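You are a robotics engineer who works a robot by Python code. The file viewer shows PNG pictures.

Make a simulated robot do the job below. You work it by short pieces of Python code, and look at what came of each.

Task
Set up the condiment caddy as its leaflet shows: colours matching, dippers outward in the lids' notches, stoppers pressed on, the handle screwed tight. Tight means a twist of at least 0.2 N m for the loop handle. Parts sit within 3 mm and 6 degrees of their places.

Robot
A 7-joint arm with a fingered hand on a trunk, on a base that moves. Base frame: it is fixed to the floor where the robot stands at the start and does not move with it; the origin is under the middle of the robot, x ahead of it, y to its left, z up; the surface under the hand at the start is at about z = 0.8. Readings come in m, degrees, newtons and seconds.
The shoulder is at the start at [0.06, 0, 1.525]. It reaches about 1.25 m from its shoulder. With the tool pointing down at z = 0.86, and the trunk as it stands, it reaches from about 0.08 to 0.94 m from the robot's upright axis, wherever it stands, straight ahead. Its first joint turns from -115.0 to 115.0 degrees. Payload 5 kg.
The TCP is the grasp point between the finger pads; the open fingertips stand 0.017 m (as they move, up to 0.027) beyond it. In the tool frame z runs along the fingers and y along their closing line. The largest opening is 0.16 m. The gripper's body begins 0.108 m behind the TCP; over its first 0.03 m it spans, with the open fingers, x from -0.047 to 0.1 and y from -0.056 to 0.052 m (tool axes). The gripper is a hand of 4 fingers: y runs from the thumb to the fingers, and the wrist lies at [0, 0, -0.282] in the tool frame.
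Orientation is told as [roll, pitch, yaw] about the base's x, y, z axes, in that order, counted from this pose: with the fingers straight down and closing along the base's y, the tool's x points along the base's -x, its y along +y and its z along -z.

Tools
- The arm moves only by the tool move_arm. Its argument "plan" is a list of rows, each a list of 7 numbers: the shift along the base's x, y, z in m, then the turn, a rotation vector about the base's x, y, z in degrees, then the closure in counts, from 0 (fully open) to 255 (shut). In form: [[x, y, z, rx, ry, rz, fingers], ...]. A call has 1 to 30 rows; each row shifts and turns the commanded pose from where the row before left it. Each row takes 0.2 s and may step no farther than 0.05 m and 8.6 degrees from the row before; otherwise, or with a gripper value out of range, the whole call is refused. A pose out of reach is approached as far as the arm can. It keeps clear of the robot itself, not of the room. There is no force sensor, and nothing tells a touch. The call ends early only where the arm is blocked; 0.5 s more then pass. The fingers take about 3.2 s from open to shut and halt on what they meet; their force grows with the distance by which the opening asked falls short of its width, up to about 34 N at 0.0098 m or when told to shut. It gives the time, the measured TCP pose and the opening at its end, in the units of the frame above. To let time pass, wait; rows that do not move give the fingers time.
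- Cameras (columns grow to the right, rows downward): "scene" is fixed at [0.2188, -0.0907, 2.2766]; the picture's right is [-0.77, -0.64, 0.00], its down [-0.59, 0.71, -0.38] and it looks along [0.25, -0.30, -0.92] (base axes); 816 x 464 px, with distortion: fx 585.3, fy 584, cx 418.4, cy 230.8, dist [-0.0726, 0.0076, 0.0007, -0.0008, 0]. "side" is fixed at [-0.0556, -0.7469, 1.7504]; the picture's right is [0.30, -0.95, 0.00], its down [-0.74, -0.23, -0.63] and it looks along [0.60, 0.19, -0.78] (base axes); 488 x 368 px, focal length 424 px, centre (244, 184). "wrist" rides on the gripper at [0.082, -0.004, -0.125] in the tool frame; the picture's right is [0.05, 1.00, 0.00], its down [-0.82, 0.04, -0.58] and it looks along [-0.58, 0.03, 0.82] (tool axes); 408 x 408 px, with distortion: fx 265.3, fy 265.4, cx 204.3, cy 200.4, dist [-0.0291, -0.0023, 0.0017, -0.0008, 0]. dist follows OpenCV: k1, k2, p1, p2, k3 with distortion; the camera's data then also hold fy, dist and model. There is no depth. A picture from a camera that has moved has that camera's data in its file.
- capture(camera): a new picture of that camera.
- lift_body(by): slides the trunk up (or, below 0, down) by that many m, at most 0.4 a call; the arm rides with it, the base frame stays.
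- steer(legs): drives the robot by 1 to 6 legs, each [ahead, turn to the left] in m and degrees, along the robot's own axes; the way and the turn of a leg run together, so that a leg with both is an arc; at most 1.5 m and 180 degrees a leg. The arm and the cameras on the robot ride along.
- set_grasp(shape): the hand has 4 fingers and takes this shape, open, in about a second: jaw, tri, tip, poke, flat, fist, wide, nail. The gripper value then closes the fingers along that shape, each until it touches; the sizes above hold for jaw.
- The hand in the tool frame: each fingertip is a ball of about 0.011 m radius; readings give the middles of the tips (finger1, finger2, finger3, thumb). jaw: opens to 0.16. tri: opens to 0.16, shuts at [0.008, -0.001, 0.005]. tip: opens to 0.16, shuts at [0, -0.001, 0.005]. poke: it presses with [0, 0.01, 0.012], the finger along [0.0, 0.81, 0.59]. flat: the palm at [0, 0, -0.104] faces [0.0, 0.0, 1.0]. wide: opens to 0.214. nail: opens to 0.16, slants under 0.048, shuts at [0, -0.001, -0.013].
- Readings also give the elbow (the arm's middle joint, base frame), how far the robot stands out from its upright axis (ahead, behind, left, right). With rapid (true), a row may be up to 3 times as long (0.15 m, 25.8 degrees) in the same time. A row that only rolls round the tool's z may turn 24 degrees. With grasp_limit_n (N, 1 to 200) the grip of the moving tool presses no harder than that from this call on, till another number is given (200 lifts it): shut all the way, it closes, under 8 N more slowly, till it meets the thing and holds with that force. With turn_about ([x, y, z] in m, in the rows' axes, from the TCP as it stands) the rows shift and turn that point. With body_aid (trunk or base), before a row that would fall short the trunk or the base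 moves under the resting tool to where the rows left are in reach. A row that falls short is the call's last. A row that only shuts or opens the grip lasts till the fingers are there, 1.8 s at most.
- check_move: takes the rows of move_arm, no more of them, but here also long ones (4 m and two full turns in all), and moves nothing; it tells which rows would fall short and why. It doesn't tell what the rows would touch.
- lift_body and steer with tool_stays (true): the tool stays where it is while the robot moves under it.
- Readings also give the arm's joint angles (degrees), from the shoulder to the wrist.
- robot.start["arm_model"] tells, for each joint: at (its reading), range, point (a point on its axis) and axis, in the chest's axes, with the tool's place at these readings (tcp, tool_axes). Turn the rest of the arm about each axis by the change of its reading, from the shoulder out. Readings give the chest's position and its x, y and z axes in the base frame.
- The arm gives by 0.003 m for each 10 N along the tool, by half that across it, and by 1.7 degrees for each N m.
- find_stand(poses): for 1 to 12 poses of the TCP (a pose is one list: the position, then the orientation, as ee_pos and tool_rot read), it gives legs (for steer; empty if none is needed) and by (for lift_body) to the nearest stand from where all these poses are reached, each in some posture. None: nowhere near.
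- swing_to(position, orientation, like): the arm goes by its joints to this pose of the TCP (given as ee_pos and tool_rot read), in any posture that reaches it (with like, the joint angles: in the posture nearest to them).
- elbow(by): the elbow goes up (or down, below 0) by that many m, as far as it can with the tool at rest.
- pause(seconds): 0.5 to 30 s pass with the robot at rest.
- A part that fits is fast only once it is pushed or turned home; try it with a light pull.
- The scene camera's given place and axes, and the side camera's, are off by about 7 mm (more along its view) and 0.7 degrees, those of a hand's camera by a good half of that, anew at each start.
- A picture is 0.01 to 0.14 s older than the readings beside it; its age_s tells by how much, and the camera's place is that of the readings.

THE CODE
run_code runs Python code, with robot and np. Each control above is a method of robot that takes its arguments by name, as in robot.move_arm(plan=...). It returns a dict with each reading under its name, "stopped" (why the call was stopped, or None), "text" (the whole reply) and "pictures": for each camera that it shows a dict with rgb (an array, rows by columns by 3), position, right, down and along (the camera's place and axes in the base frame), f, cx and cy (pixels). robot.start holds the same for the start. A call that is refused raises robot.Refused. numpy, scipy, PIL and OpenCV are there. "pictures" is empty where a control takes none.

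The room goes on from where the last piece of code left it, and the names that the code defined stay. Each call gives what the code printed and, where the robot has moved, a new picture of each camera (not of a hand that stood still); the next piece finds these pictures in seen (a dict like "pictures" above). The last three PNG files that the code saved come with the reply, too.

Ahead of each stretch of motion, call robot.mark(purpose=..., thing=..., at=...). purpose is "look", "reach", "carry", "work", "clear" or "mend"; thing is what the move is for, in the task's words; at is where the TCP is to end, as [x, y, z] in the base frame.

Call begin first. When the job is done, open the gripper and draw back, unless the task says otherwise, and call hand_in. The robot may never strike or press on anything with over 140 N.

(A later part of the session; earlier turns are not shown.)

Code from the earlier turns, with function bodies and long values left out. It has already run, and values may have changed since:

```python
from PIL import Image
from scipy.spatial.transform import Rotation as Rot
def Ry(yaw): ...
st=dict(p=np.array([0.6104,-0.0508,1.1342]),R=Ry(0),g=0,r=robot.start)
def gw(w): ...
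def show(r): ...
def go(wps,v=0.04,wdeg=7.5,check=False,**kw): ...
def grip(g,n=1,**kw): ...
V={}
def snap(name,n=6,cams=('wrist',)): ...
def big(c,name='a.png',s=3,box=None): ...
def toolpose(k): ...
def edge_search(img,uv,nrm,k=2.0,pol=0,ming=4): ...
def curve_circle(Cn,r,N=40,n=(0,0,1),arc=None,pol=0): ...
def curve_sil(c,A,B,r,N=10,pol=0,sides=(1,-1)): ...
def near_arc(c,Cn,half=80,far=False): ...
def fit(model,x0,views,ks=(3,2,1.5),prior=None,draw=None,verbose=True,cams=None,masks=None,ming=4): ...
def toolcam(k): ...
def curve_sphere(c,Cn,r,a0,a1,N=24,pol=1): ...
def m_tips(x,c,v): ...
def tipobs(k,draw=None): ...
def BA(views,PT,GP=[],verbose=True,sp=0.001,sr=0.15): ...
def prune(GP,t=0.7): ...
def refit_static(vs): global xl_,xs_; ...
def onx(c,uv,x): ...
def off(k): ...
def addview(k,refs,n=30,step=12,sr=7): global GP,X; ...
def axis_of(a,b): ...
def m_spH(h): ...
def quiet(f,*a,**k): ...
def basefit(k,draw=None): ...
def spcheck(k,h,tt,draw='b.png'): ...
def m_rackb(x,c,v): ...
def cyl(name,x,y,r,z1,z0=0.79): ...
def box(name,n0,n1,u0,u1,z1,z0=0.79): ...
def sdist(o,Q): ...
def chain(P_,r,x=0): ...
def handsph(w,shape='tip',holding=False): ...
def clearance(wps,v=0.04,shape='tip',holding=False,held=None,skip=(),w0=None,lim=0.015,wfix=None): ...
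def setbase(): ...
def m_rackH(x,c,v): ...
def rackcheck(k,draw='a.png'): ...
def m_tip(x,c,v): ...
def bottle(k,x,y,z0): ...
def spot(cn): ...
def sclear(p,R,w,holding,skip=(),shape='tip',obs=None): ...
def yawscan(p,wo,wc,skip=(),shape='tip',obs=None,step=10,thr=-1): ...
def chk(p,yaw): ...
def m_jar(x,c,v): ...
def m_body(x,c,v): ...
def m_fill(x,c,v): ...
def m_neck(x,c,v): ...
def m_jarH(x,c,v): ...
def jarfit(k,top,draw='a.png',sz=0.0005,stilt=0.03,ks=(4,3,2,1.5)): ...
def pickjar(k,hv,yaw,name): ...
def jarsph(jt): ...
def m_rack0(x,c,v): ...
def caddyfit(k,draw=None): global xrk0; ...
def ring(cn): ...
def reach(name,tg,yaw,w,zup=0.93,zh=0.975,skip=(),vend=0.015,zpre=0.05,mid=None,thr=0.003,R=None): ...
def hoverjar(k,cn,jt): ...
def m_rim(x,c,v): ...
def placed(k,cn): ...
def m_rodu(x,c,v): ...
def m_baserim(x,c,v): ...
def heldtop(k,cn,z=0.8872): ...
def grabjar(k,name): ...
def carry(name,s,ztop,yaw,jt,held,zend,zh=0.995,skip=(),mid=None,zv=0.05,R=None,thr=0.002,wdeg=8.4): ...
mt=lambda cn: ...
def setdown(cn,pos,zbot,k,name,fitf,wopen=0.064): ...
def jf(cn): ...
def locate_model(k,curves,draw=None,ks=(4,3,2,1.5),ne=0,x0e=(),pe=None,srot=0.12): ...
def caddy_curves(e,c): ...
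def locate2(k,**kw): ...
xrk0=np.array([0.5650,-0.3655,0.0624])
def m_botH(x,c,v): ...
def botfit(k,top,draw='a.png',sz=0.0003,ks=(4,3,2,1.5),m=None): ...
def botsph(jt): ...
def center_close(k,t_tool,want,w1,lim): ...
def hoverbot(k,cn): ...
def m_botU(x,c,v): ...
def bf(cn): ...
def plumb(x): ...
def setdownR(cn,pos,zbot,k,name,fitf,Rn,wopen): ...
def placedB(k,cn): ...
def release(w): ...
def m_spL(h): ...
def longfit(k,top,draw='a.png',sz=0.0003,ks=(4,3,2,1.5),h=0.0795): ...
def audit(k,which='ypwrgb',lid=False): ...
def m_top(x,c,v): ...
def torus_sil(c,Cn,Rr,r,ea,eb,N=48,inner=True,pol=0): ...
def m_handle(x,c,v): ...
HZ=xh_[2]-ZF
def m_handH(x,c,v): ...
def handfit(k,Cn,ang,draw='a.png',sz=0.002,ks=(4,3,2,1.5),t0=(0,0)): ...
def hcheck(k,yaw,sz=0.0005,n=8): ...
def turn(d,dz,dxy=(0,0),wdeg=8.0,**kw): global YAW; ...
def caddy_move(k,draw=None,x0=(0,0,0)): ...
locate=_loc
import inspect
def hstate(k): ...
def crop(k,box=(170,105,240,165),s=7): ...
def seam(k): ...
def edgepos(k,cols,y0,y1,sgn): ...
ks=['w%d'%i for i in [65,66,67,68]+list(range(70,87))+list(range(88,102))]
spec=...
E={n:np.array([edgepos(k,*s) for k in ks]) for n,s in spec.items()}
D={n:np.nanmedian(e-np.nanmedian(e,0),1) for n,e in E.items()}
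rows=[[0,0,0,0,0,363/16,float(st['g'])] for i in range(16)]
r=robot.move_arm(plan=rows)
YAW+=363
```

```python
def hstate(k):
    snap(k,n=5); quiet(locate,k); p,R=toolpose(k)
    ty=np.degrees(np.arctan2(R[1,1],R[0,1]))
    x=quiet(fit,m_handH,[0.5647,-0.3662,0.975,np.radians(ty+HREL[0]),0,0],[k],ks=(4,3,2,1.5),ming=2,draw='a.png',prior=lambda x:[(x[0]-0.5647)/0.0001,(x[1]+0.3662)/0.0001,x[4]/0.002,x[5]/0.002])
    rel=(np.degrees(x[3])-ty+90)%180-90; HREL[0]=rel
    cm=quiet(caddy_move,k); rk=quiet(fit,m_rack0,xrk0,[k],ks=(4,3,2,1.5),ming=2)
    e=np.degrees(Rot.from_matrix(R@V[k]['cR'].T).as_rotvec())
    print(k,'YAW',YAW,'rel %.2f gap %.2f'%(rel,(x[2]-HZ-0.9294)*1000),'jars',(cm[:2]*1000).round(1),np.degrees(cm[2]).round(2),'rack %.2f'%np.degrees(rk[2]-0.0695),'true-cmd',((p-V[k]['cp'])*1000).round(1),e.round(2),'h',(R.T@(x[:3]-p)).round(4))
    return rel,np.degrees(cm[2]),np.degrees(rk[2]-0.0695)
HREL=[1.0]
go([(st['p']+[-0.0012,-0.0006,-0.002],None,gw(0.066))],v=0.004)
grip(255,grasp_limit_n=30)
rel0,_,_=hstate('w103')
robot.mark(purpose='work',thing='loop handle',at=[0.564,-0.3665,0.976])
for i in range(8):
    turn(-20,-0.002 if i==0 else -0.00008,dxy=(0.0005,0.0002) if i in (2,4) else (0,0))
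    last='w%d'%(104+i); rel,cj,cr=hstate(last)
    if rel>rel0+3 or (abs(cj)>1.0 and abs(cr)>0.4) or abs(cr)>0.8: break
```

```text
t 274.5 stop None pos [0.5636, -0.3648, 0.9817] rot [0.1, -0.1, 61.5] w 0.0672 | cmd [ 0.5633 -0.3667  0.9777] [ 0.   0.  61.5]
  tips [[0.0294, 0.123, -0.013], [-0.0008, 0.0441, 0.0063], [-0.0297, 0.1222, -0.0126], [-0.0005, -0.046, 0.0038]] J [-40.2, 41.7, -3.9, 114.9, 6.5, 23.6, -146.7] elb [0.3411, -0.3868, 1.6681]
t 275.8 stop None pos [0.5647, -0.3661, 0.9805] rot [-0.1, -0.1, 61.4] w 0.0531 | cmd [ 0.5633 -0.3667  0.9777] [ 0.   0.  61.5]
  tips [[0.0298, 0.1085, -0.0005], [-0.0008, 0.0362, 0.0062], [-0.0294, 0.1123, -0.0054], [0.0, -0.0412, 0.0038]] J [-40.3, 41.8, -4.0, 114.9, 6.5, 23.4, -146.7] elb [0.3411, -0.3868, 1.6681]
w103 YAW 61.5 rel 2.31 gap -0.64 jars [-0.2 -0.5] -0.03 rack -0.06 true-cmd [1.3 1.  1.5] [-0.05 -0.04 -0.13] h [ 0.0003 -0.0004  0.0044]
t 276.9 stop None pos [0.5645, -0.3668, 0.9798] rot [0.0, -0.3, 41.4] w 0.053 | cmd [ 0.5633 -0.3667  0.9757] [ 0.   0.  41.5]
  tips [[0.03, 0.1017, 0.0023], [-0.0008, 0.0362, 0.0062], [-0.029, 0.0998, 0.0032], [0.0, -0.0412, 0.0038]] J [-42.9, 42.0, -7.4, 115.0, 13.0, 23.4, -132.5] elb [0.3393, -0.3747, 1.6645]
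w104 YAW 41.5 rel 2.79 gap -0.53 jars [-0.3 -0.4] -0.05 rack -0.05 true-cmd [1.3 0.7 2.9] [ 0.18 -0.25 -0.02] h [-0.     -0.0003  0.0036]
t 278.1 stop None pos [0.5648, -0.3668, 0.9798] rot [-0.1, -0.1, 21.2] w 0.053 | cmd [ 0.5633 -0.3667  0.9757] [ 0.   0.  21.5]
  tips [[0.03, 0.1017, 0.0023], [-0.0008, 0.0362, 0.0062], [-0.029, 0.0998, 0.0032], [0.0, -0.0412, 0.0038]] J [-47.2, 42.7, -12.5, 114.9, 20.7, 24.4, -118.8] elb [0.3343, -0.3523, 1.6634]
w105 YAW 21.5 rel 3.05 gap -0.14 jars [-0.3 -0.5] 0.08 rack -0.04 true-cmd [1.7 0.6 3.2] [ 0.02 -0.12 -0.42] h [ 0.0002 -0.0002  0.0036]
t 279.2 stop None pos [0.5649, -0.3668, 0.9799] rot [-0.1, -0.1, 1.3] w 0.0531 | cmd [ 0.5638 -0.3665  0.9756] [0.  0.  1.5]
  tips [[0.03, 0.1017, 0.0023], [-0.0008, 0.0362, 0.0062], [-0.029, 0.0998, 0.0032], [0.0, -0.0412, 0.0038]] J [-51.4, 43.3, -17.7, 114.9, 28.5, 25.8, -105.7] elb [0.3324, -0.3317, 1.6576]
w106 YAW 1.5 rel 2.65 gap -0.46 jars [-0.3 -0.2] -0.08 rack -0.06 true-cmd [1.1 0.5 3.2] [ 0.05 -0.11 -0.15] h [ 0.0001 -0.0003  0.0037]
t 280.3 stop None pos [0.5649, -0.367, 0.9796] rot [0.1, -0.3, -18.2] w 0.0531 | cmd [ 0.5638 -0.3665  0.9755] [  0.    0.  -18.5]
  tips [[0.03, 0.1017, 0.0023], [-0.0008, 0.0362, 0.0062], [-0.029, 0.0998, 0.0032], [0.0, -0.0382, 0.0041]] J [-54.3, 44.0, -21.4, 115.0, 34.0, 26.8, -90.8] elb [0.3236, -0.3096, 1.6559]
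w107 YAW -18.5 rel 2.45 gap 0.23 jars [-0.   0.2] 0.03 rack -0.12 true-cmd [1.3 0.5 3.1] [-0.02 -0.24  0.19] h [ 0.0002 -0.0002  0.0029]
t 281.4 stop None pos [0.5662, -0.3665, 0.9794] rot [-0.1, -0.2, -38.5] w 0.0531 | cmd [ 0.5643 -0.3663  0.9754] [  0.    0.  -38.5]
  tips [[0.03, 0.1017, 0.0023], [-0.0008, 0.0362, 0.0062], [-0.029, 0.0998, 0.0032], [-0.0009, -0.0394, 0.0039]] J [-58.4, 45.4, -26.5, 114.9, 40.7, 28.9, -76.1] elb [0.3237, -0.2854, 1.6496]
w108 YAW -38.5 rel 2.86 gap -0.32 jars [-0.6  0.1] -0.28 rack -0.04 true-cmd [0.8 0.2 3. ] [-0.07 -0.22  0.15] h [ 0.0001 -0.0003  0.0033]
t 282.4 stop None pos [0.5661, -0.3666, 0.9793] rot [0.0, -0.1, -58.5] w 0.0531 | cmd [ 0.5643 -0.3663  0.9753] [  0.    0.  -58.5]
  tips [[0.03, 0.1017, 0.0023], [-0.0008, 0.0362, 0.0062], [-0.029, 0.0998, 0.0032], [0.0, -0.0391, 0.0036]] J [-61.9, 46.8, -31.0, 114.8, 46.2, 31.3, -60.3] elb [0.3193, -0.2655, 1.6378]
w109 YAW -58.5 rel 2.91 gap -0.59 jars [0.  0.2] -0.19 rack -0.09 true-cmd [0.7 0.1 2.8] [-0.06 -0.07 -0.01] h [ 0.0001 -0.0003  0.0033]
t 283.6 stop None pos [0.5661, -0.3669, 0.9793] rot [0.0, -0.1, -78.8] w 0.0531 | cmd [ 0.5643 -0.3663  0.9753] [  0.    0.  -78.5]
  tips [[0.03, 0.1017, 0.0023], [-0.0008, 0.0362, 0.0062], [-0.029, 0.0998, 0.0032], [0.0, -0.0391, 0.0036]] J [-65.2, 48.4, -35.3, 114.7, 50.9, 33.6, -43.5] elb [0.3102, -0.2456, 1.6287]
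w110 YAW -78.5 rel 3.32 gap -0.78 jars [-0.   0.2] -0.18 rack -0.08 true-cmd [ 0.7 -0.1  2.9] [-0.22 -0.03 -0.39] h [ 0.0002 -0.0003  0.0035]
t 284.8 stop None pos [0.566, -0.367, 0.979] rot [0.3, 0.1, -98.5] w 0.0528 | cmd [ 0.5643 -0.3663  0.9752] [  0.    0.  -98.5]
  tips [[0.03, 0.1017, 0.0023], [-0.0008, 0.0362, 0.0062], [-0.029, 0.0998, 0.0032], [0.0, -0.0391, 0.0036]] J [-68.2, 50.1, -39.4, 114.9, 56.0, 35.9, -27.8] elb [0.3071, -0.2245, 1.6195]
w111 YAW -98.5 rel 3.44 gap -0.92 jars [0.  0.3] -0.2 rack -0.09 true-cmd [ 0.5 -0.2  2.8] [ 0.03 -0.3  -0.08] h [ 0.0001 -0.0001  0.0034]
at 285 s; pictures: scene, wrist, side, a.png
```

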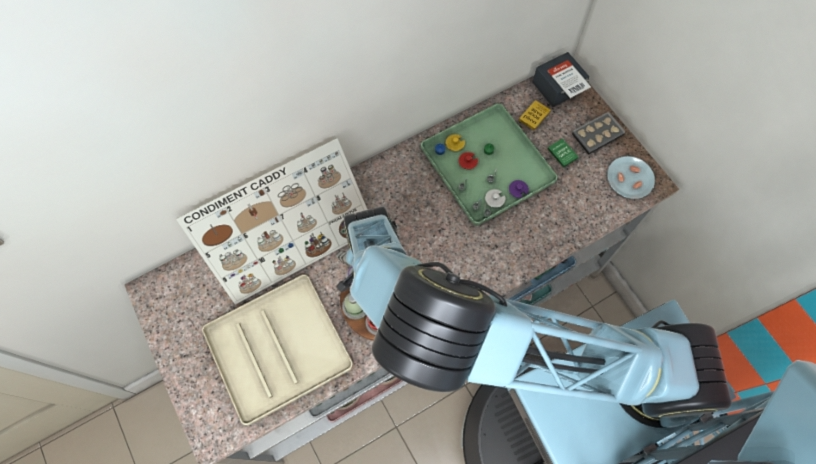

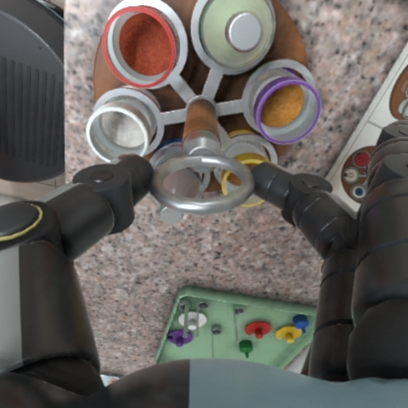

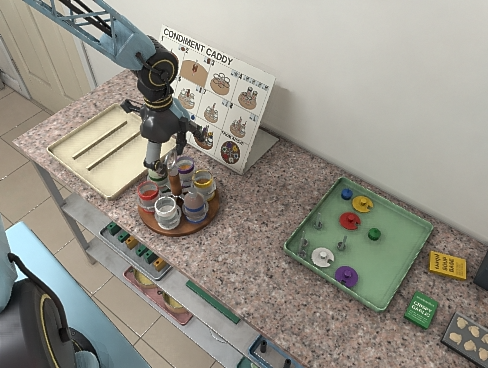

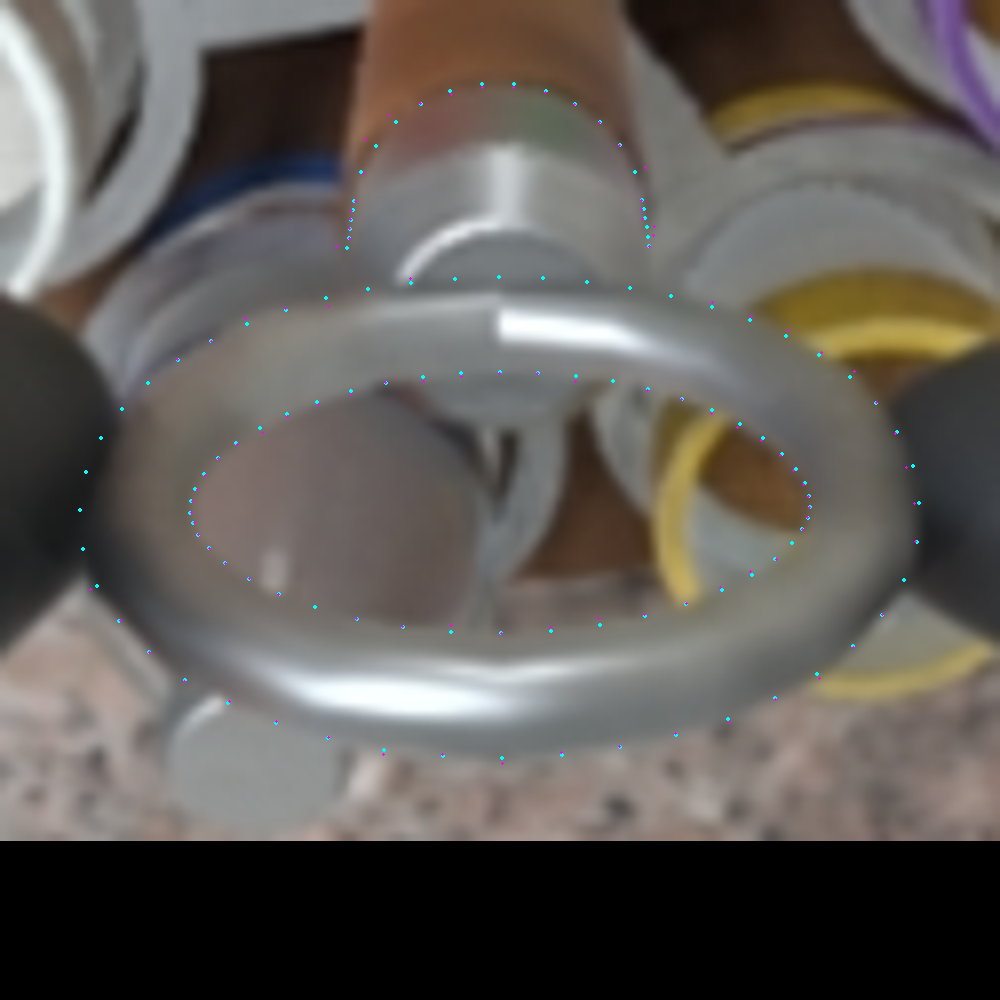

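```python
for i in range(10):
    turn(-20,-0.00008)
    last='w%d'%(112+i); rel,cj,cr=hstate(last)
    if rel>rel0+3.5 or (abs(cj)>1.0 and abs(cr)>0.4) or abs(cr)>0.8: break
```

```text
t 285.8 stop None pos [0.5659, -0.367, 0.9792] rot [-0.1, -0.2, -118.5] w 0.0528 | cmd [ 0.5643 -0.3663  0.9751] [   0.     0.  -118.5]
  tips [[0.03, 0.1017, 0.0023], [-0.0008, 0.0362, 0.0062], [-0.029, 0.0998, 0.0032], [0.0, -0.0391, 0.0036]] J [-70.5, 51.8, -42.6, 114.7, 58.8, 38.5, -9.7] elb [0.3015, -0.2116, 1.608]
w112 YAW -118.5 rel 3.81 gap -0.83 jars [-0.   0.2] -0.21 rack -0.03 true-cmd [ 0.5 -0.   3.2] [-0.05  0.06  0.16] h [-0.     -0.0001  0.0037]
t 286.8 stop None pos [0.5657, -0.367, 0.9791] rot [0.0, -0.3, -138.5] w 0.0526 | cmd [ 0.5643 -0.3663  0.975 ] [   0.     0.  -138.5]
  tips [[0.03, 0.1017, 0.0023], [-0.0008, 0.0362, 0.0062], [-0.029, 0.0998, 0.0032], [0.0, -0.0391, 0.0036]] J [-73.2, 53.9, -46.4, 114.7, 62.4, 41.3, 8.0] elb [0.301, -0.1872, 1.5951]
w113 YAW -138.5 rel 3.68 gap -0.81 jars [0.2 0.2] -0.34 rack -0.01 true-cmd [0.1 0.  3.2] [-0.14  0.09  0.03] h [ 0.0001 -0.      0.0036]
t 287.9 stop None pos [0.5658, -0.3669, 0.9791] rot [-0.1, -0.1, -158.9] w 0.0526 | cmd [ 0.5643 -0.3663  0.9749] [   0.     0.  -158.5]
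  tips [[0.03, 0.1017, 0.0023], [-0.0008, 0.0362, 0.0062], [-0.029, 0.0998, 0.0032], [0.0, -0.0391, 0.0036]] J [-75.3, 56.0, -49.6, 114.7, 65.6, 43.9, 26.3] elb [0.2952, -0.1723, 1.5809]
w114 YAW -158.5 rel 4.12 gap -0.88 jars [0.4 0.1] -0.16 rack -0.04 true-cmd [0.4 0.1 3.3] [-0.04  0.17 -0.39] h [-0.0001  0.      0.0036]
t 288.9 stop None pos [0.5645, -0.3667, 0.9786] rot [0.0, -0.2, -178.4] w 0.0525 | cmd [ 0.5643 -0.3663  0.9749] [   0.     0.  -178.5]
  tips [[0.03, 0.1017, 0.0023], [-0.0008, 0.0362, 0.0062], [-0.029, 0.0998, 0.0032], [0.0, -0.0391, 0.0036]] J [-76.9, 57.7, -52.1, 114.6, 67.7, 46.2, 44.7] elb [0.2923, -0.1599, 1.5699]
w115 YAW -178.5 rel 3.91 gap -0.97 jars [0.2 0.2] -0.1 rack -0.03 true-cmd [0.1 0.3 2.8] [-0.05  0.18  0.07] h [0.0002 0.0002 0.0032]
t 290.0 stop None pos [0.5643, -0.3667, 0.9788] rot [0.0, -0.2, 161.4] w 0.0525 | cmd [ 0.5643 -0.3663  0.9748] [  0.    0.  161.5]
  tips [[0.03, 0.1017, 0.0023], [-0.0008, 0.0362, 0.0062], [-0.029, 0.0998, 0.0032], [0.0, -0.0391, 0.0036]] J [-78.8, 59.6, -55.0, 114.8, 70.3, 48.7, 63.3] elb [0.2878, -0.1436, 1.5542]
w116 YAW -198.5 rel 4.65 gap -1.13 jars [ 0.3 -0.3] -0.03 rack 0.01 true-cmd [0.2 0.1 3.4] [ 0.04  0.16 -0.13] h [0.0001 0.0001 0.0038]
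t 291.1 stop None pos [0.5641, -0.3667, 0.9784] rot [0.0, -0.1, 141.5] w 0.0524 | cmd [ 0.5643 -0.3663  0.9747] [  0.    0.  141.5]
  tips [[0.03, 0.1017, 0.0023], [-0.0008, 0.0362, 0.0062], [-0.029, 0.0998, 0.0032], [0.0, -0.0391, 0.0036]] J [-79.9, 61.3, -56.7, 114.9, 72.6, 50.4, 81.9] elb [0.2821, -0.1341, 1.5449]
w117 YAW -218.5 rel 4.83 gap -1.40 jars [ 0.7 -0. ] -0.18 rack -0.06 true-cmd [0.1 0.5 2.9] [ 0.09  0.03 -0.01] h [0.0003 0.0001 0.0035]
t 292.2 stop None pos [0.5643, -0.3665, 0.9783] rot [-0.1, 0.0, 121.6] w 0.0524 | cmd [ 0.5643 -0.3663  0.9746] [  0.    0.  121.5]
  tips [[0.03, 0.1017, 0.0023], [-0.0008, 0.0362, 0.0062], [-0.029, 0.0998, 0.0032], [0.0, -0.0391, 0.0036]] J [-81.1, 62.6, -58.6, 114.9, 73.8, 52.3, 101.4] elb [0.2826, -0.1233, 1.5309]
w118 YAW -238.5 rel 4.59 gap -1.32 jars [-0.3 -0.7] -0.54 rack -0.08 true-cmd [0.1 0.4 2.9] [ 0.12 -0.09 -0.1 ] h [ 0.0003 -0.      0.0034]
t 293.2 stop None pos [0.5642, -0.3662, 0.9785] rot [-0.2, -0.2, 101.4] w 0.0524 | cmd [ 0.5643 -0.3663  0.9745] [  0.    0.  101.5]
  tips [[0.03, 0.1017, 0.0023], [-0.0008, 0.0362, 0.0062], [-0.029, 0.0998, 0.0032], [0.0, -0.0391, 0.0036]] J [-82.5, 64.7, -60.8, 115.0, 76.0, 54.5, 120.6] elb [0.2753, -0.1123, 1.5179]
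w119 YAW -258.5 rel 4.77 gap -1.15 jars [-0.2 -1.2] 0.21 rack -0.07 true-cmd [-0.   0.9  3.1] [ 0.01 -0.17  0.13] h [ 0.0007 -0.0003  0.0034]
t 294.2 stop None pos [0.5646, -0.3658, 0.9783] rot [-0.2, 0.2, 81.5] w 0.0524 | cmd [ 0.5643 -0.3663  0.9745] [ 0.   0.  81.5]
  tips [[0.03, 0.1017, 0.0023], [-0.0008, 0.0362, 0.0062], [-0.029, 0.0998, 0.0032], [0.0, -0.0391, 0.0036]] J [-83.4, 66.1, -62.4, 114.9, 76.8, 56.1, 140.4] elb [0.273, -0.1045, 1.5066]
w120 YAW -278.5 rel 4.94 gap -1.42 jars [-0.1 -0.4] -0.04 rack -0.12 true-cmd [0.7 0.8 3.1] [-0.11 -0.12 -0.05] h [ 0.0005 -0.0001  0.0035]
t 295.5 stop None pos [0.5649, -0.366, 0.9784] rot [-0.1, 0.0, 61.4] w 0.014 | cmd [ 0.5643 -0.3663  0.9744] [ 0.   0.  61.5]
  tips [[0.0303, 0.104, 0.0011], [0.0, -0.0011, -0.0033], [-0.0306, 0.0999, 0.0031], [0.0008, -0.0172, 0.0024]] J [-83.9, 67.4, -63.4, 114.7, 78.0, 57.5, 160.0] elb [0.2724, -0.1003, 1.4977]
w121 YAW -298.5 rel 1.03 gap -0.98 jars [-0.2 -0.4] -0.06 rack -0.08 true-cmd [1.2 0.6 2.9] [-0.02  0.   -0.05] h [0.0008 0.0003 0.0028]
at 296 s; pictures: scene, wrist, side, a.png
```

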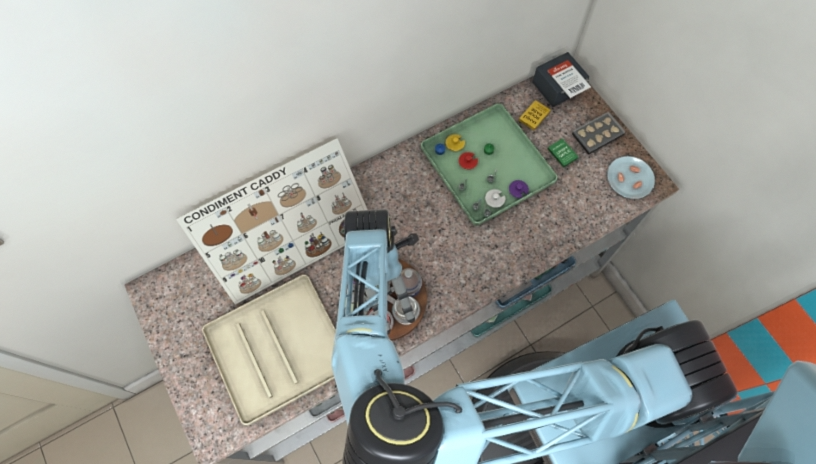

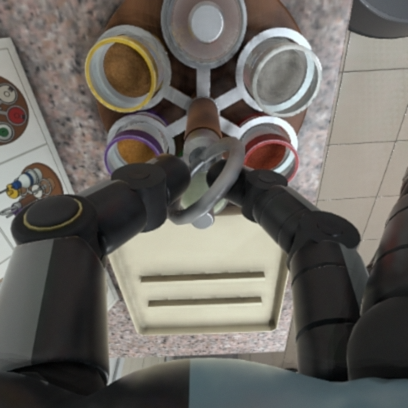

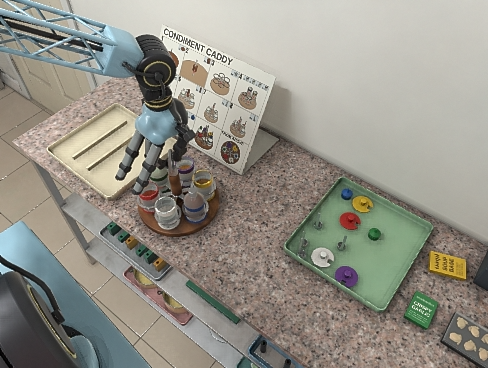

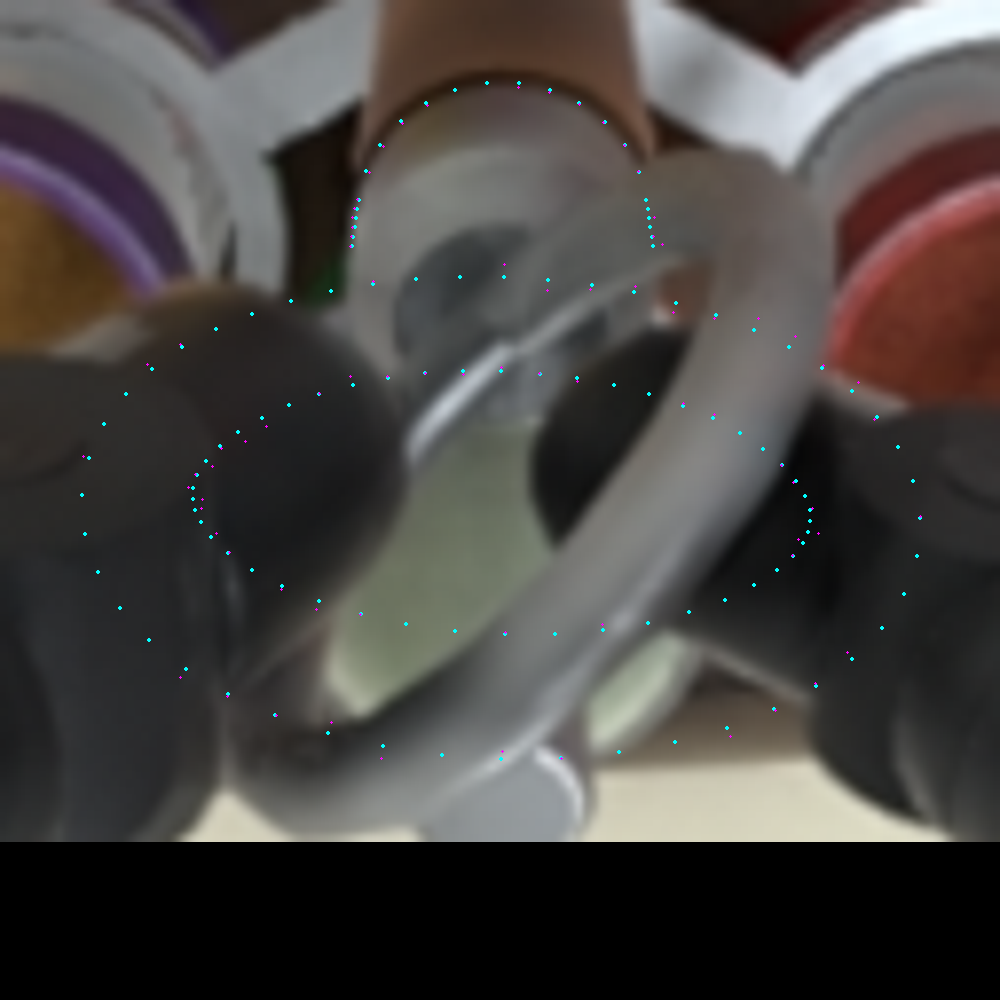

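```python
def hangle(k,a0,draw='a.png',ks=(5,4,3,2,1.5)):
    p,R=toolpose(k); ty=np.degrees(np.arctan2(R[1,1],R[0,1]))
    x=quiet(fit,m_handH,[0.5647,-0.3662,0.9742,np.radians(ty+a0),0,0],[k],ks=ks,ming=2,draw=draw,prior=lambda x:[(x[0]-0.5647)/0.0001,(x[1]+0.3662)/0.0001,(x[2]-0.9742)/0.0003,x[4]/0.002,x[5]/0.002])
    rel=(np.degrees(x[3])-ty+90)%180-90
    print(k,'rel %.2f'%rel,'abs %.2f'%((np.degrees(x[3])+90)%180),'gap %.2f'%((x[2]-HZ-0.9294)*1000),'h',(R.T@(x[:3]-p)).round(4)); return rel,x
hangle('w120',5); hangle('w121',58)
robot.mark(purpose='mend',thing='loop handle',at=[0.5643,-0.3663,0.9775])
go([(st['p']+[0,0,0.0015],None,None)],grasp_limit_n=2)
grip(gw(0.072))
snap('w122'); locate('w122'); rel,x=hangle('w122',58)
```

```text
w120 rel 4.96 abs 86.41 gap -1.40 h [ 0.0006 -0.0001  0.0035]
w121 rel 49.05 abs 110.49 gap -1.36 h [0.0007 0.0003 0.0032]
t 296.5 stop None pos [0.5642, -0.3672, 0.98] rot [0.0, 0.0, 61.5] w 0.0002 | cmd [ 0.5643 -0.3663  0.9759] [ 0.   0.  61.5]
  tips [[0.0299, 0.1162, -0.0066], [0.001, 0.0062, 0.0062], [-0.029, 0.1187, -0.0099], [-0.0003, -0.0118, 0.004]] J [-83.9, 67.3, -63.5, 114.8, 77.8, 57.6, 159.9] elb [0.2721, -0.0984, 1.5016]
t 298.0 stop None pos [0.5641, -0.367, 0.9801] rot [-0.1, 0.0, 61.5] w 0.0718 | cmd [ 0.5643 -0.3663  0.9759] [ 0.   0.  61.5]
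  tips [[0.0301, 0.1176, -0.0091], [-0.0001, 0.0459, 0.0067], [-0.0304, 0.1222, -0.0119], [0.0005, -0.049, 0.0048]] J [-83.9, 67.3, -63.5, 114.8, 77.8, 57.6, 159.9] elb [0.2721, -0.0984, 1.5016]
w122 n 102 mad mm 0.11 d [-0.3 -0.1  0.3] [-0.02  0.02  0.09] sd [0.16 0.16 0.31] | true-cmd [0.7 0.3 3. ] [-0.01 -0.02 -0.  ]
w122 rel 48.82 abs 110.31 gap -1.44 h [ 0.0003 -0.      0.0048]
at 298 s; pictures: scene, wrist, side, a.png
```

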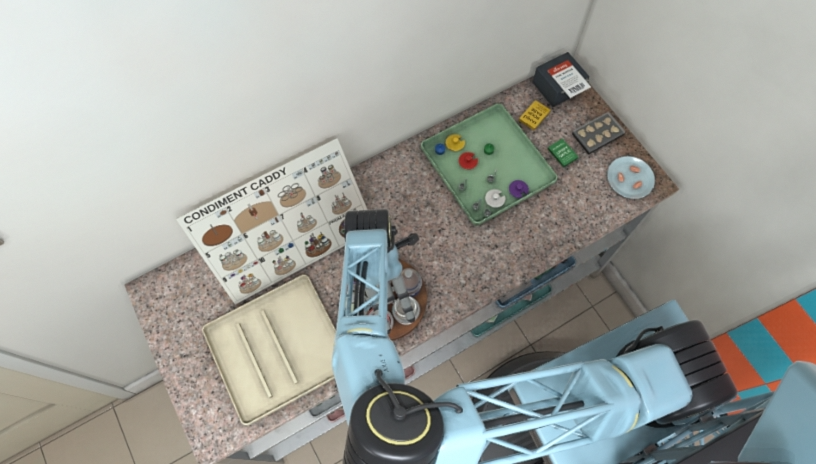

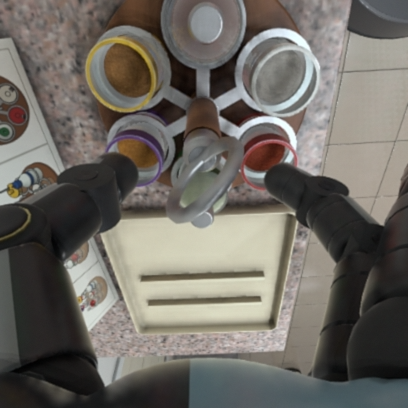

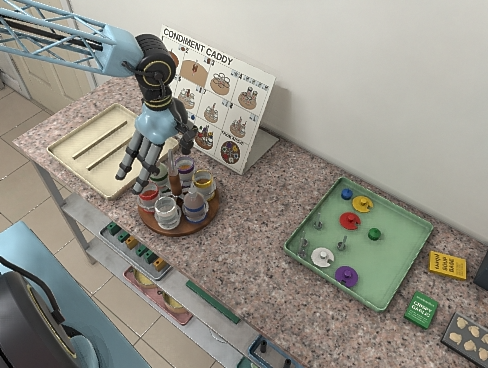

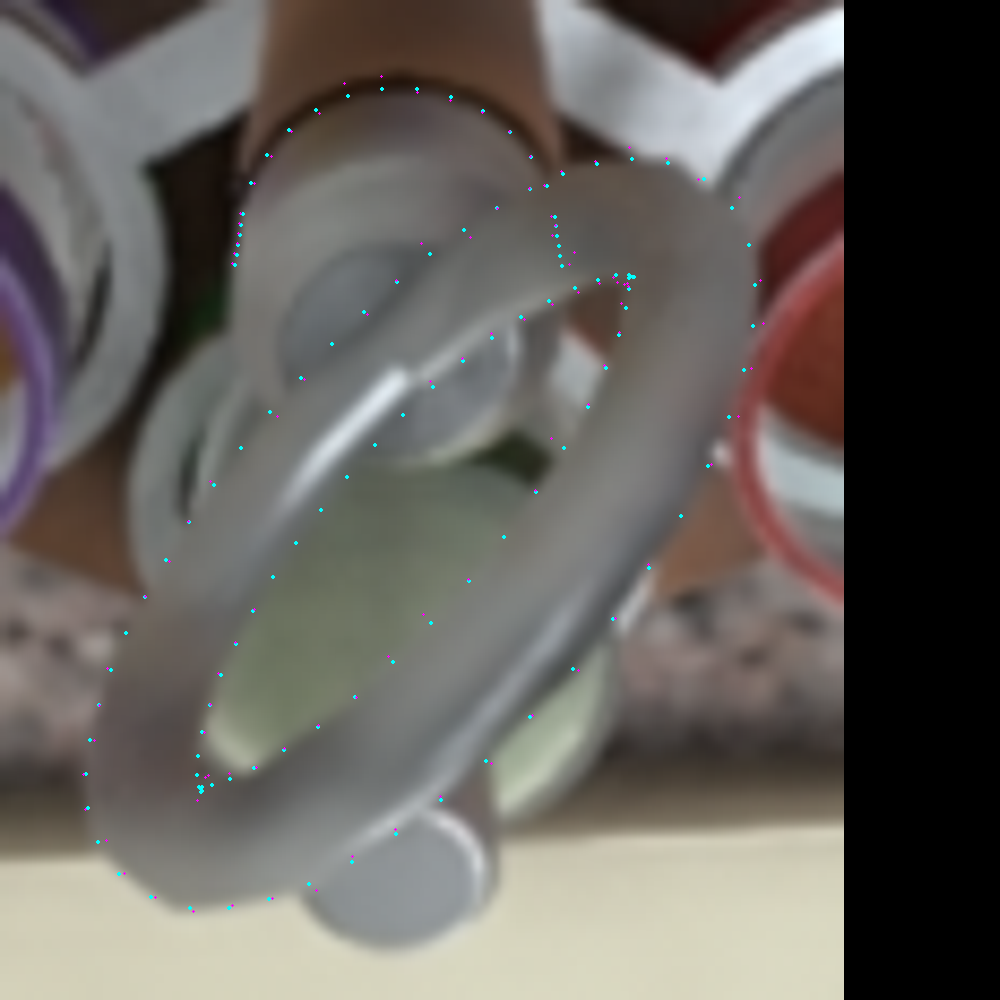

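```python
robot.mark(purpose='mend',thing='loop handle',at=[0.5643,-0.3663,0.9785])
rows=[[0,0,0.001/4,0,0,84/4,float(st['g'])] for i in range(4)]
r=robot.move_arm(plan=rows); st['r']=r; YAW+=84; st['R']=Ry(YAW); st['p']=st['p']+[0,0,0.001]; show(r)
grip(gw(0.039),grasp_limit_n=15)
def wstate(k,a0):
    snap(k,n=5); quiet(locate,k); p,R=toolpose(k)
    rel,x=hangle(k,a0)
    cm=quiet(caddy_move,k); rk=quiet(fit,m_rack0,xrk0,[k],ks=(4,3,2,1.5),ming=2)
    e=np.degrees(Rot.from_matrix(R@V[k]['cR'].T).as_rotvec())
    print('   YAW',YAW,'jars',(cm[:2]*1000).round(1),np.degrees(cm[2]).round(2),'rack %.2f'%np.degrees(rk[2]-0.0695),'true-cmd',((p-V[k]['cp'])*1000).round(1),e.round(2),'w',st['r']['grip_width'])
    return rel,np.degrees(cm[2]),np.degrees(rk[2]-0.0695)
rel,cj,cr=wstate('w123',-35)
```

```text
t 299.4 stop None pos [0.5647, -0.3663, 0.9808] rot [0.0, 0.1, 145.8] w 0.0718 | cmd [ 0.5643 -0.3663  0.9769] [  0.    0.  145.5]
  tips [[0.0295, 0.1234, -0.0139], [-0.0001, 0.0459, 0.0067], [-0.0304, 0.1222, -0.0119], [0.0005, -0.049, 0.0048]] J [-80.0, 60.7, -56.7, 114.9, 71.7, 50.1, 78.2] elb [0.285, -0.1351, 1.5493]
t 301.1 stop None pos [0.5649, -0.366, 0.9806] rot [-0.1, -0.1, 145.5] w 0.0386 | cmd [ 0.5643 -0.3663  0.9769] [  0.    0.  145.5]
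  tips [[0.03, 0.122, -0.013], [0.0006, 0.0286, 0.0052], [-0.0304, 0.1213, -0.0124], [-0.0008, -0.0333, 0.0038]] J [-80.0, 60.8, -56.7, 114.8, 71.7, 50.2, 78.7] elb [0.2801, -0.1383, 1.547]
w123 rel -35.42 abs 109.90 gap -1.36 h [0.0001 0.0003 0.0059]
   YAW -214.5 jars [0.7 0.2] -0.2 rack -0.03 true-cmd [0.5 0.5 3.1] [-0.06  0.03 -0.17] w 0.0386
at 301 s; pictures: scene, wrist, side, a.png
```

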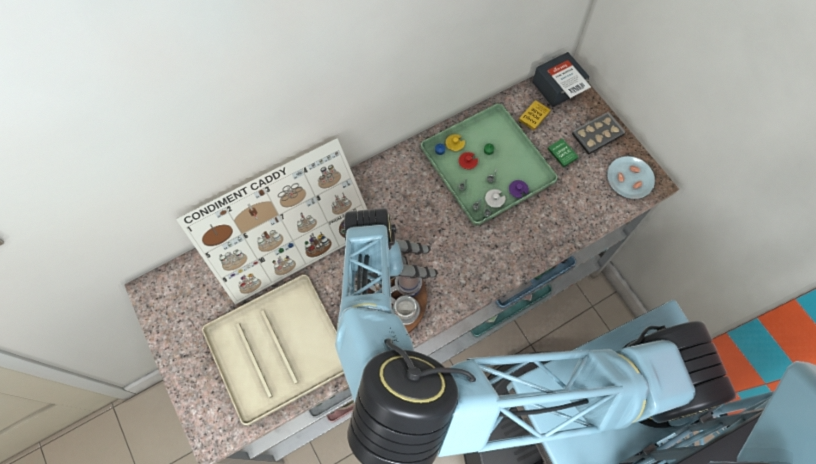

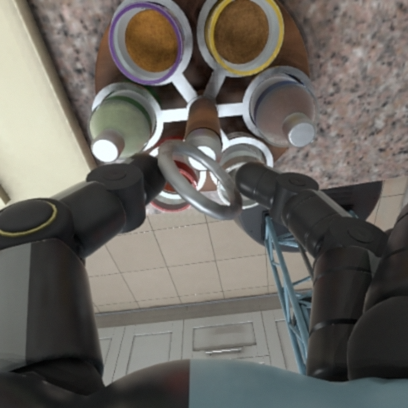

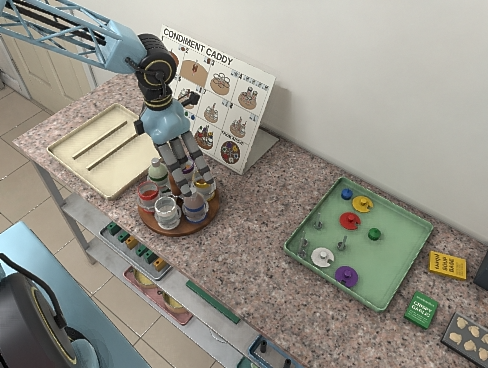

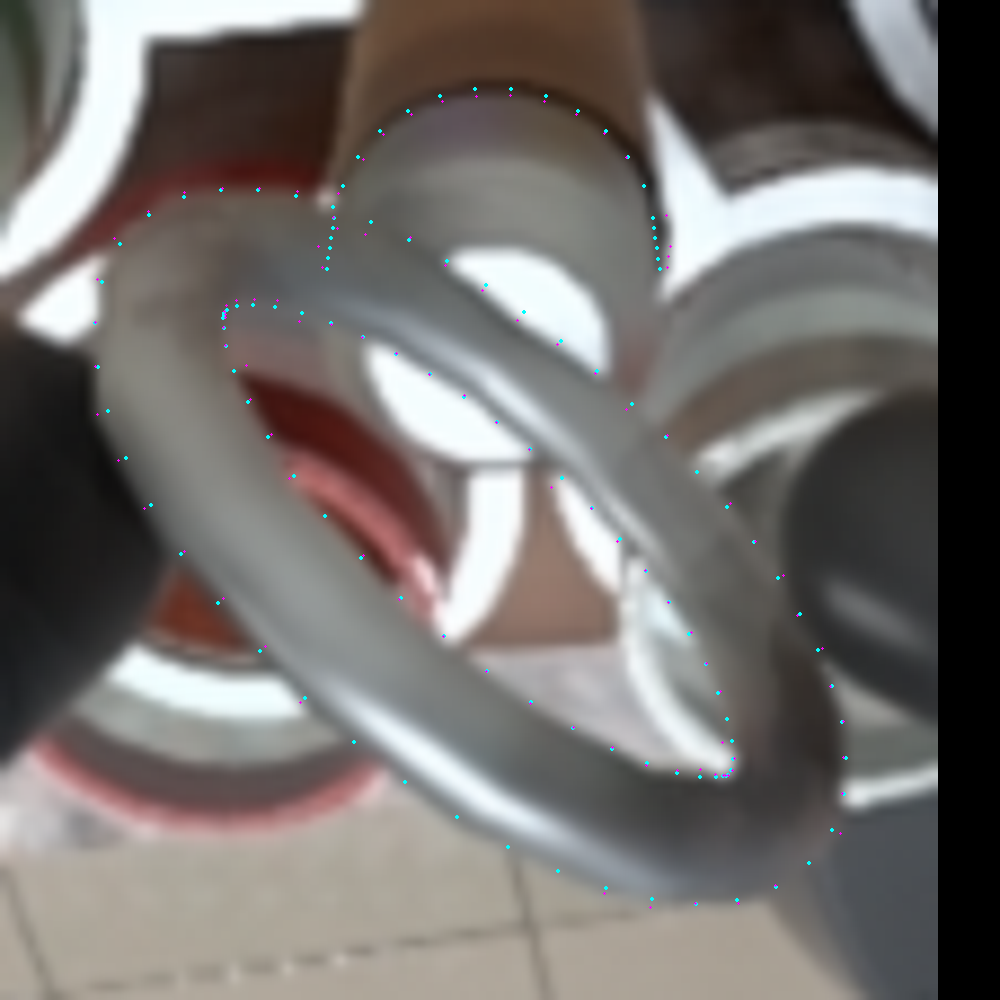

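```python
robot.mark(purpose='work',thing='loop handle',at=[0.5643,-0.3663,0.9785])
turn(-29,0)
rel1,cj,cr=wstate('w124',-30)
for i in range(7):
    turn(-5,0)
    last='w%d'%(125+i); rel,cj,cr=wstate(last,rel1)
    if rel>rel1+2.5 or (abs(cj)>1.0 and abs(cr)>0.4) or abs(cr)>0.8: break
```

```text
t 302.5 stop None pos [0.5651, -0.3659, 0.9796] rot [0.2, 0.1, 116.4] w 0.0389 | cmd [ 0.5643 -0.3663  0.9769] [  0.    0.  116.5]
  tips [[0.03, 0.122, -0.013], [0.0007, 0.031, 0.0076], [-0.03, 0.1235, -0.0131], [-0.0002, -0.0319, 0.0035]] J [-81.7, 63.4, -59.6, 114.7, 74.1, 53.2, 106.7] elb [0.2803, -0.1222, 1.5294]
w124 rel -27.55 abs 88.74 gap -1.37 h [0.0006 0.0004 0.0059]
   YAW -243.5 jars [-0.4 -0.8] -0.41 rack -0.03 true-cmd [0.4 0.9 3.1] [-0.12  0.07 -0.21] w 0.0389
t 303.2 stop None pos [0.5652, -0.3658, 0.9801] rot [0.2, 0.1, 111.4] w 0.039 | cmd [ 0.5643 -0.3663  0.9769] [  0.    0.  111.5]
  tips [[0.03, 0.122, -0.013], [-0.0002, 0.0296, 0.0072], [-0.03, 0.1235, -0.0131], [-0.0002, -0.0319, 0.0035]] J [-82.2, 64.1, -60.5, 114.7, 74.7, 54.2, 111.5] elb [0.277, -0.1125, 1.5253]
w125 rel -28.70 abs 82.67 gap -1.31 h [0.0007 0.0005 0.0064]
   YAW -248.5 jars [-0.6 -1.3] -0.01 rack -0.04 true-cmd [0.7 1.  3.7] [-0.16  0.1  -0.13] w 0.039
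t 303.9 stop None pos [0.565, -0.3661, 0.9797] rot [0.2, 0.2, 106.7] w 0.0388 | cmd [ 0.5643 -0.3663  0.9769] [  0.    0.  106.5]
  tips [[0.03, 0.122, -0.013], [-0.0001, 0.03, 0.0051], [-0.03, 0.1235, -0.0131], [0.0003, -0.0332, 0.0053]] J [-82.4, 64.3, -60.7, 114.7, 74.9, 54.4, 116.2] elb [0.2775, -0.1133, 1.5219]
w126 rel -28.25 abs 78.24 gap -1.41 h [0.0004 0.0002 0.0061]
   YAW -253.5 jars [-0.6 -0.8] -0.47 rack -0.04 true-cmd [0.5 0.6 3.2] [-0.14  0.13 -0.01] w 0.0388
t 304.4 stop None pos [0.5649, -0.3661, 0.9796] rot [0.2, 0.1, 101.3] w 0.0374 | cmd [ 0.5643 -0.3663  0.9769] [  0.    0.  101.5]
  tips [[0.03, 0.122, -0.013], [0.0004, 0.03, 0.0071], [-0.03, 0.1235, -0.0131], [0.0001, -0.0331, 0.0053]] J [-82.5, 64.6, -60.9, 114.7, 75.1, 54.7, 121.5] elb [0.2753, -0.1156, 1.521]
w127 rel -27.85 abs 73.36 gap -1.33 h [ 0.0006 -0.      0.0058]
   YAW -258.5 jars [ 0.2 -0.4] -0.2 rack -0.04 true-cmd [0.2 0.8 3.1] [-0.2   0.12 -0.29] w 0.0374
t 305.2 stop None pos [0.5652, -0.3657, 0.9795] rot [0.2, 0.2, 96.3] w 0.0398 | cmd [ 0.5643 -0.3663  0.9769] [ 0.   0.  96.5]
  tips [[0.03, 0.122, -0.013], [0.0, 0.0307, 0.006], [-0.03, 0.1235, -0.0131], [0.0, -0.0322, 0.004]] J [-82.9, 65.0, -61.5, 114.6, 75.3, 55.3, 126.4] elb [0.2713, -0.1067, 1.5143]
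w128 rel -28.21 abs 68.10 gap -1.33 h [0.0008 0.0003 0.0058]
   YAW -263.5 jars [ 0.2 -0.4] -0.3 rack -0.07 true-cmd [0.8 1.1 3.1] [-0.25  0.24 -0.19] w 0.0398
t 305.9 stop None pos [0.5637, -0.3657, 0.9814] rot [0.1, 0.0, 91.5] w 0.0396 | cmd [ 0.5643 -0.3663  0.9769] [ 0.   0.  91.5]
  tips [[0.03, 0.122, -0.013], [0.0, 0.0307, 0.006], [-0.03, 0.1235, -0.0131], [0.0, -0.0322, 0.004]] J [-82.9, 65.1, -61.7, 114.7, 75.6, 55.5, 131.0] elb [0.274, -0.1067, 1.5159]
w129 rel -28.53 abs 62.93 gap -1.49 h [0.0003 0.0003 0.0066]
   YAW -268.5 jars [-0.2 -0.5] -0.13 rack -0.13 true-cmd [0.7 0.4 3.7] [-0.08  0.06 -0.04] w 0.0396
t 306.5 stop None pos [0.5637, -0.3659, 0.9814] rot [0.2, 0.1, 86.5] w 0.0402 | cmd [ 0.5643 -0.3663  0.9769] [ 0.   0.  86.5]
  tips [[0.03, 0.122, -0.013], [0.0, 0.0307, 0.006], [-0.03, 0.1235, -0.0131], [-0.001, -0.0336, 0.0046]] J [-83.2, 65.6, -62.4, 114.7, 76.1, 56.2, 135.7] elb [0.2721, -0.1063, 1.5136]
w130 rel -27.79 abs 58.72 gap -1.33 h [0.0002 0.0003 0.0064]
   YAW -273.5 jars [-0.1 -0.5] -0.09 rack -0.10 true-cmd [0.9 0.3 3.7] [-0.1   0.09  0.02] w 0.0402
t 307.1 stop None pos [0.5638, -0.3671, 0.9806] rot [0.1, 0.1, 81.3] w 0.0393 | cmd [ 0.5643 -0.3663  0.9769] [ 0.   0.  81.5]
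  tips [[0.03, 0.122, -0.013], [0.0002, 0.0303, 0.0075], [-0.03, 0.1235, -0.0131], [0.0001, -0.0321, 0.0041]] J [-83.3, 65.9, -62.5, 114.7, 76.3, 56.4, 140.9] elb [0.2687, -0.1065, 1.5067]
w131 rel -27.90 abs 53.31 gap -1.33 h [0.0004 0.0006 0.0053]
   YAW -278.5 jars [-0.3 -0.4] 0.06 rack -0.13 true-cmd [1.2 0.4 2.6] [-0.09  0.18 -0.29] w 0.0393
at 307 s; pictures: scene, wrist, side, a.png
```

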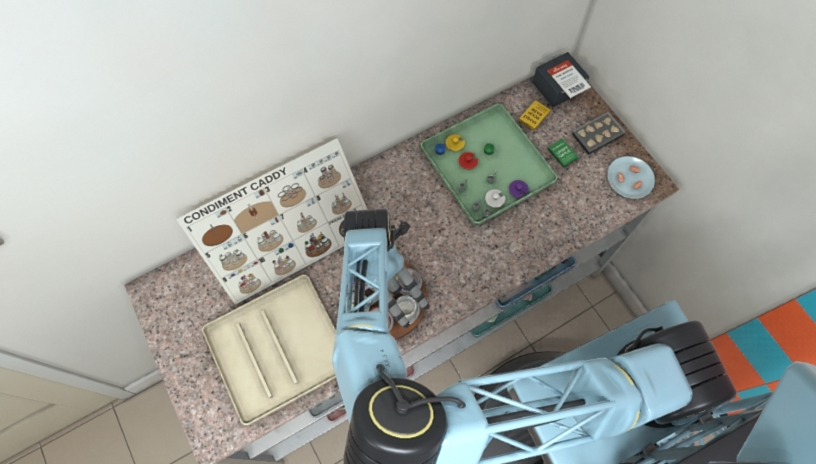

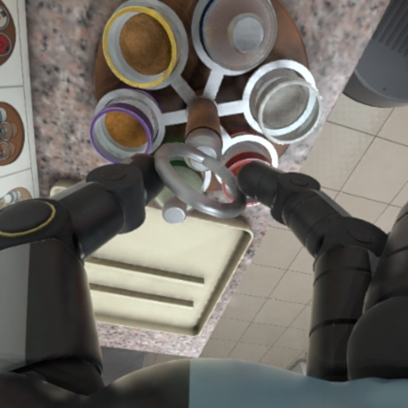

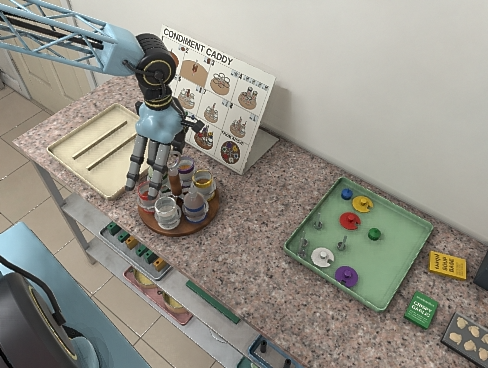

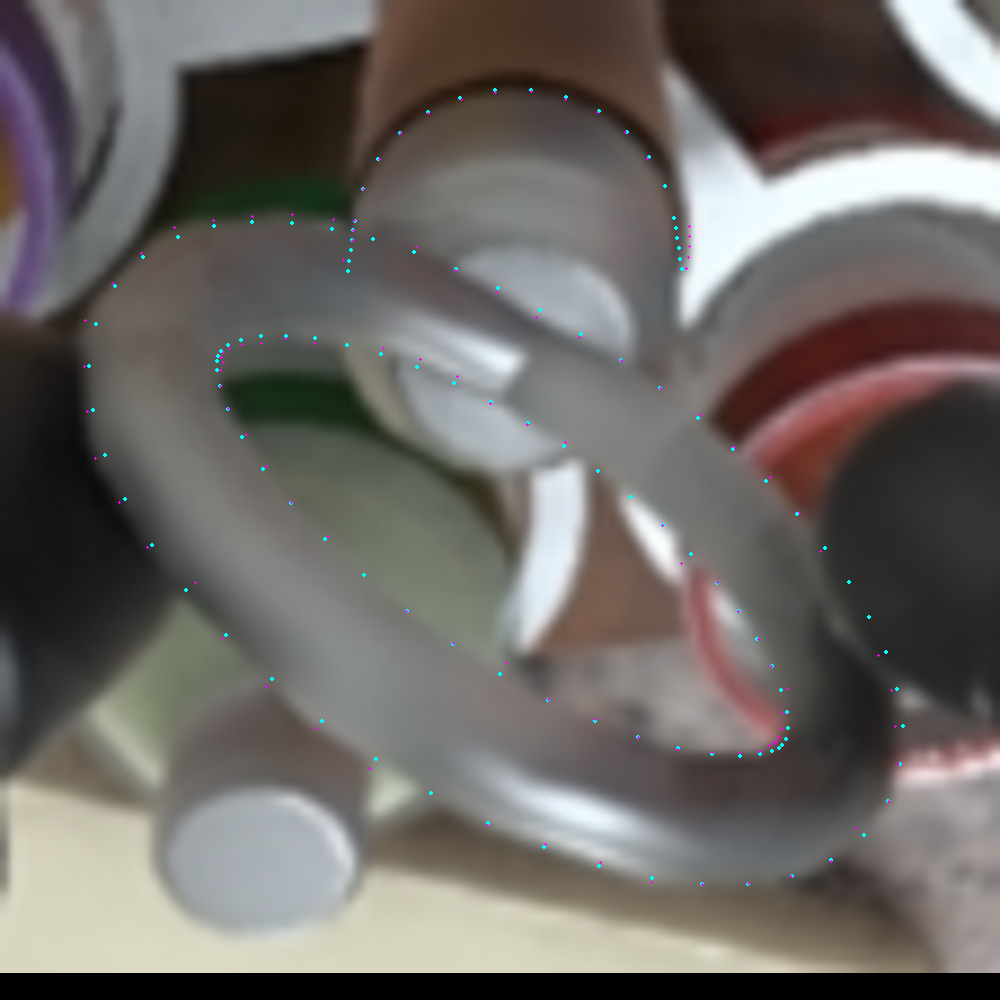

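```python
for i in range(2):
    turn(-12,0)
    last='w%d'%(132+i); rel,cj,cr=wstate(last,rel1)
    if rel>rel1+2.5 or (abs(cj)>1.0 and abs(cr)>0.4) or abs(cr)>0.8: break
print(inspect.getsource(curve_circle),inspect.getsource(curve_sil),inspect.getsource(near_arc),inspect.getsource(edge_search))
Image.fromarray(np.vstack([np.hstack([crop(k,(180,115,228,145),9) for k in g]) for g in [('w68','w86','w100'),('w121','w122',last)]])).save('b.png')
```

```text
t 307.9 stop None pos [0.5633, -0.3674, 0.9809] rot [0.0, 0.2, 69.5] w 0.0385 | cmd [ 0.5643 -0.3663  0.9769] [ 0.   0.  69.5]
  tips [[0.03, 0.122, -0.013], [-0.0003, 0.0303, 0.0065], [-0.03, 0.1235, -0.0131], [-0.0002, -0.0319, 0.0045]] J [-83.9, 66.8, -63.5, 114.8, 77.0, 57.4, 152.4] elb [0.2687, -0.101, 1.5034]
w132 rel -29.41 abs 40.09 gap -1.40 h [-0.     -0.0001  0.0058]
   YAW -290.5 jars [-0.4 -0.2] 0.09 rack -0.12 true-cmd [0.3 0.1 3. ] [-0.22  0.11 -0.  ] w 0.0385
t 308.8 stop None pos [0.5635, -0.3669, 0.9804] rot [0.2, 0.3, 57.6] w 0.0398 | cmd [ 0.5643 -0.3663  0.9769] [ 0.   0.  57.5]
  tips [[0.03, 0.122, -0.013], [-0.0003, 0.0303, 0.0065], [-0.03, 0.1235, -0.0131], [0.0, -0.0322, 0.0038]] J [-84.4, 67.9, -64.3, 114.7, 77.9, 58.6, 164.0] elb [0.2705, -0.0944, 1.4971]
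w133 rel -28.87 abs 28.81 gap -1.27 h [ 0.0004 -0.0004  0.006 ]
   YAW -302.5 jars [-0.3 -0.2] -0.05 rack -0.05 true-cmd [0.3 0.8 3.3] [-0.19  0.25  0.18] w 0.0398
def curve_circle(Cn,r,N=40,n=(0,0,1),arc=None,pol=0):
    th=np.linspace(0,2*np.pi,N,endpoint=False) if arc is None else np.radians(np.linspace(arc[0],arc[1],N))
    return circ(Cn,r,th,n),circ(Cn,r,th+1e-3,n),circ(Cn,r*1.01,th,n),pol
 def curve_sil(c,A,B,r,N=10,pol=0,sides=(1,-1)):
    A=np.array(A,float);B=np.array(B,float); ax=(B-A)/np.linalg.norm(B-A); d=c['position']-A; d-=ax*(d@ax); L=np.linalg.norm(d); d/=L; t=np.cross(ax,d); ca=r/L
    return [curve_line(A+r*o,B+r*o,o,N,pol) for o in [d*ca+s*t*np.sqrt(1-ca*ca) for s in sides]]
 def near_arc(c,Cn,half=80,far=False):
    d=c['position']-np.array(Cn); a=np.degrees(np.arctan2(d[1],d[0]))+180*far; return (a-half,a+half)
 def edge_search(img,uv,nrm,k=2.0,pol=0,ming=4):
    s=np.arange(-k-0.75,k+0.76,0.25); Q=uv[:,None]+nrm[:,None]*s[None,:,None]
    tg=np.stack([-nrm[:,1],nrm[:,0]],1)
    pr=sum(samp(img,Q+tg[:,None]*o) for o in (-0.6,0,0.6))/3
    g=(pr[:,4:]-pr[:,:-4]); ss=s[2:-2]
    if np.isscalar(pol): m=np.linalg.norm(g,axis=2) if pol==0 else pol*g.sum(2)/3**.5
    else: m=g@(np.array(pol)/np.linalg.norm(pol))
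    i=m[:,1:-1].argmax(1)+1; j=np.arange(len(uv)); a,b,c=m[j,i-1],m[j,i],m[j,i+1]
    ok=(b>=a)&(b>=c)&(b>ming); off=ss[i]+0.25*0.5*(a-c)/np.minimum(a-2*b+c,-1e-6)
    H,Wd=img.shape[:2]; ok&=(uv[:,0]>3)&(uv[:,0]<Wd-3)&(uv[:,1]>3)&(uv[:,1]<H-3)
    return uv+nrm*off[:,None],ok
at 309 s; pictures: scene, wrist, side, a.png, b.png
```

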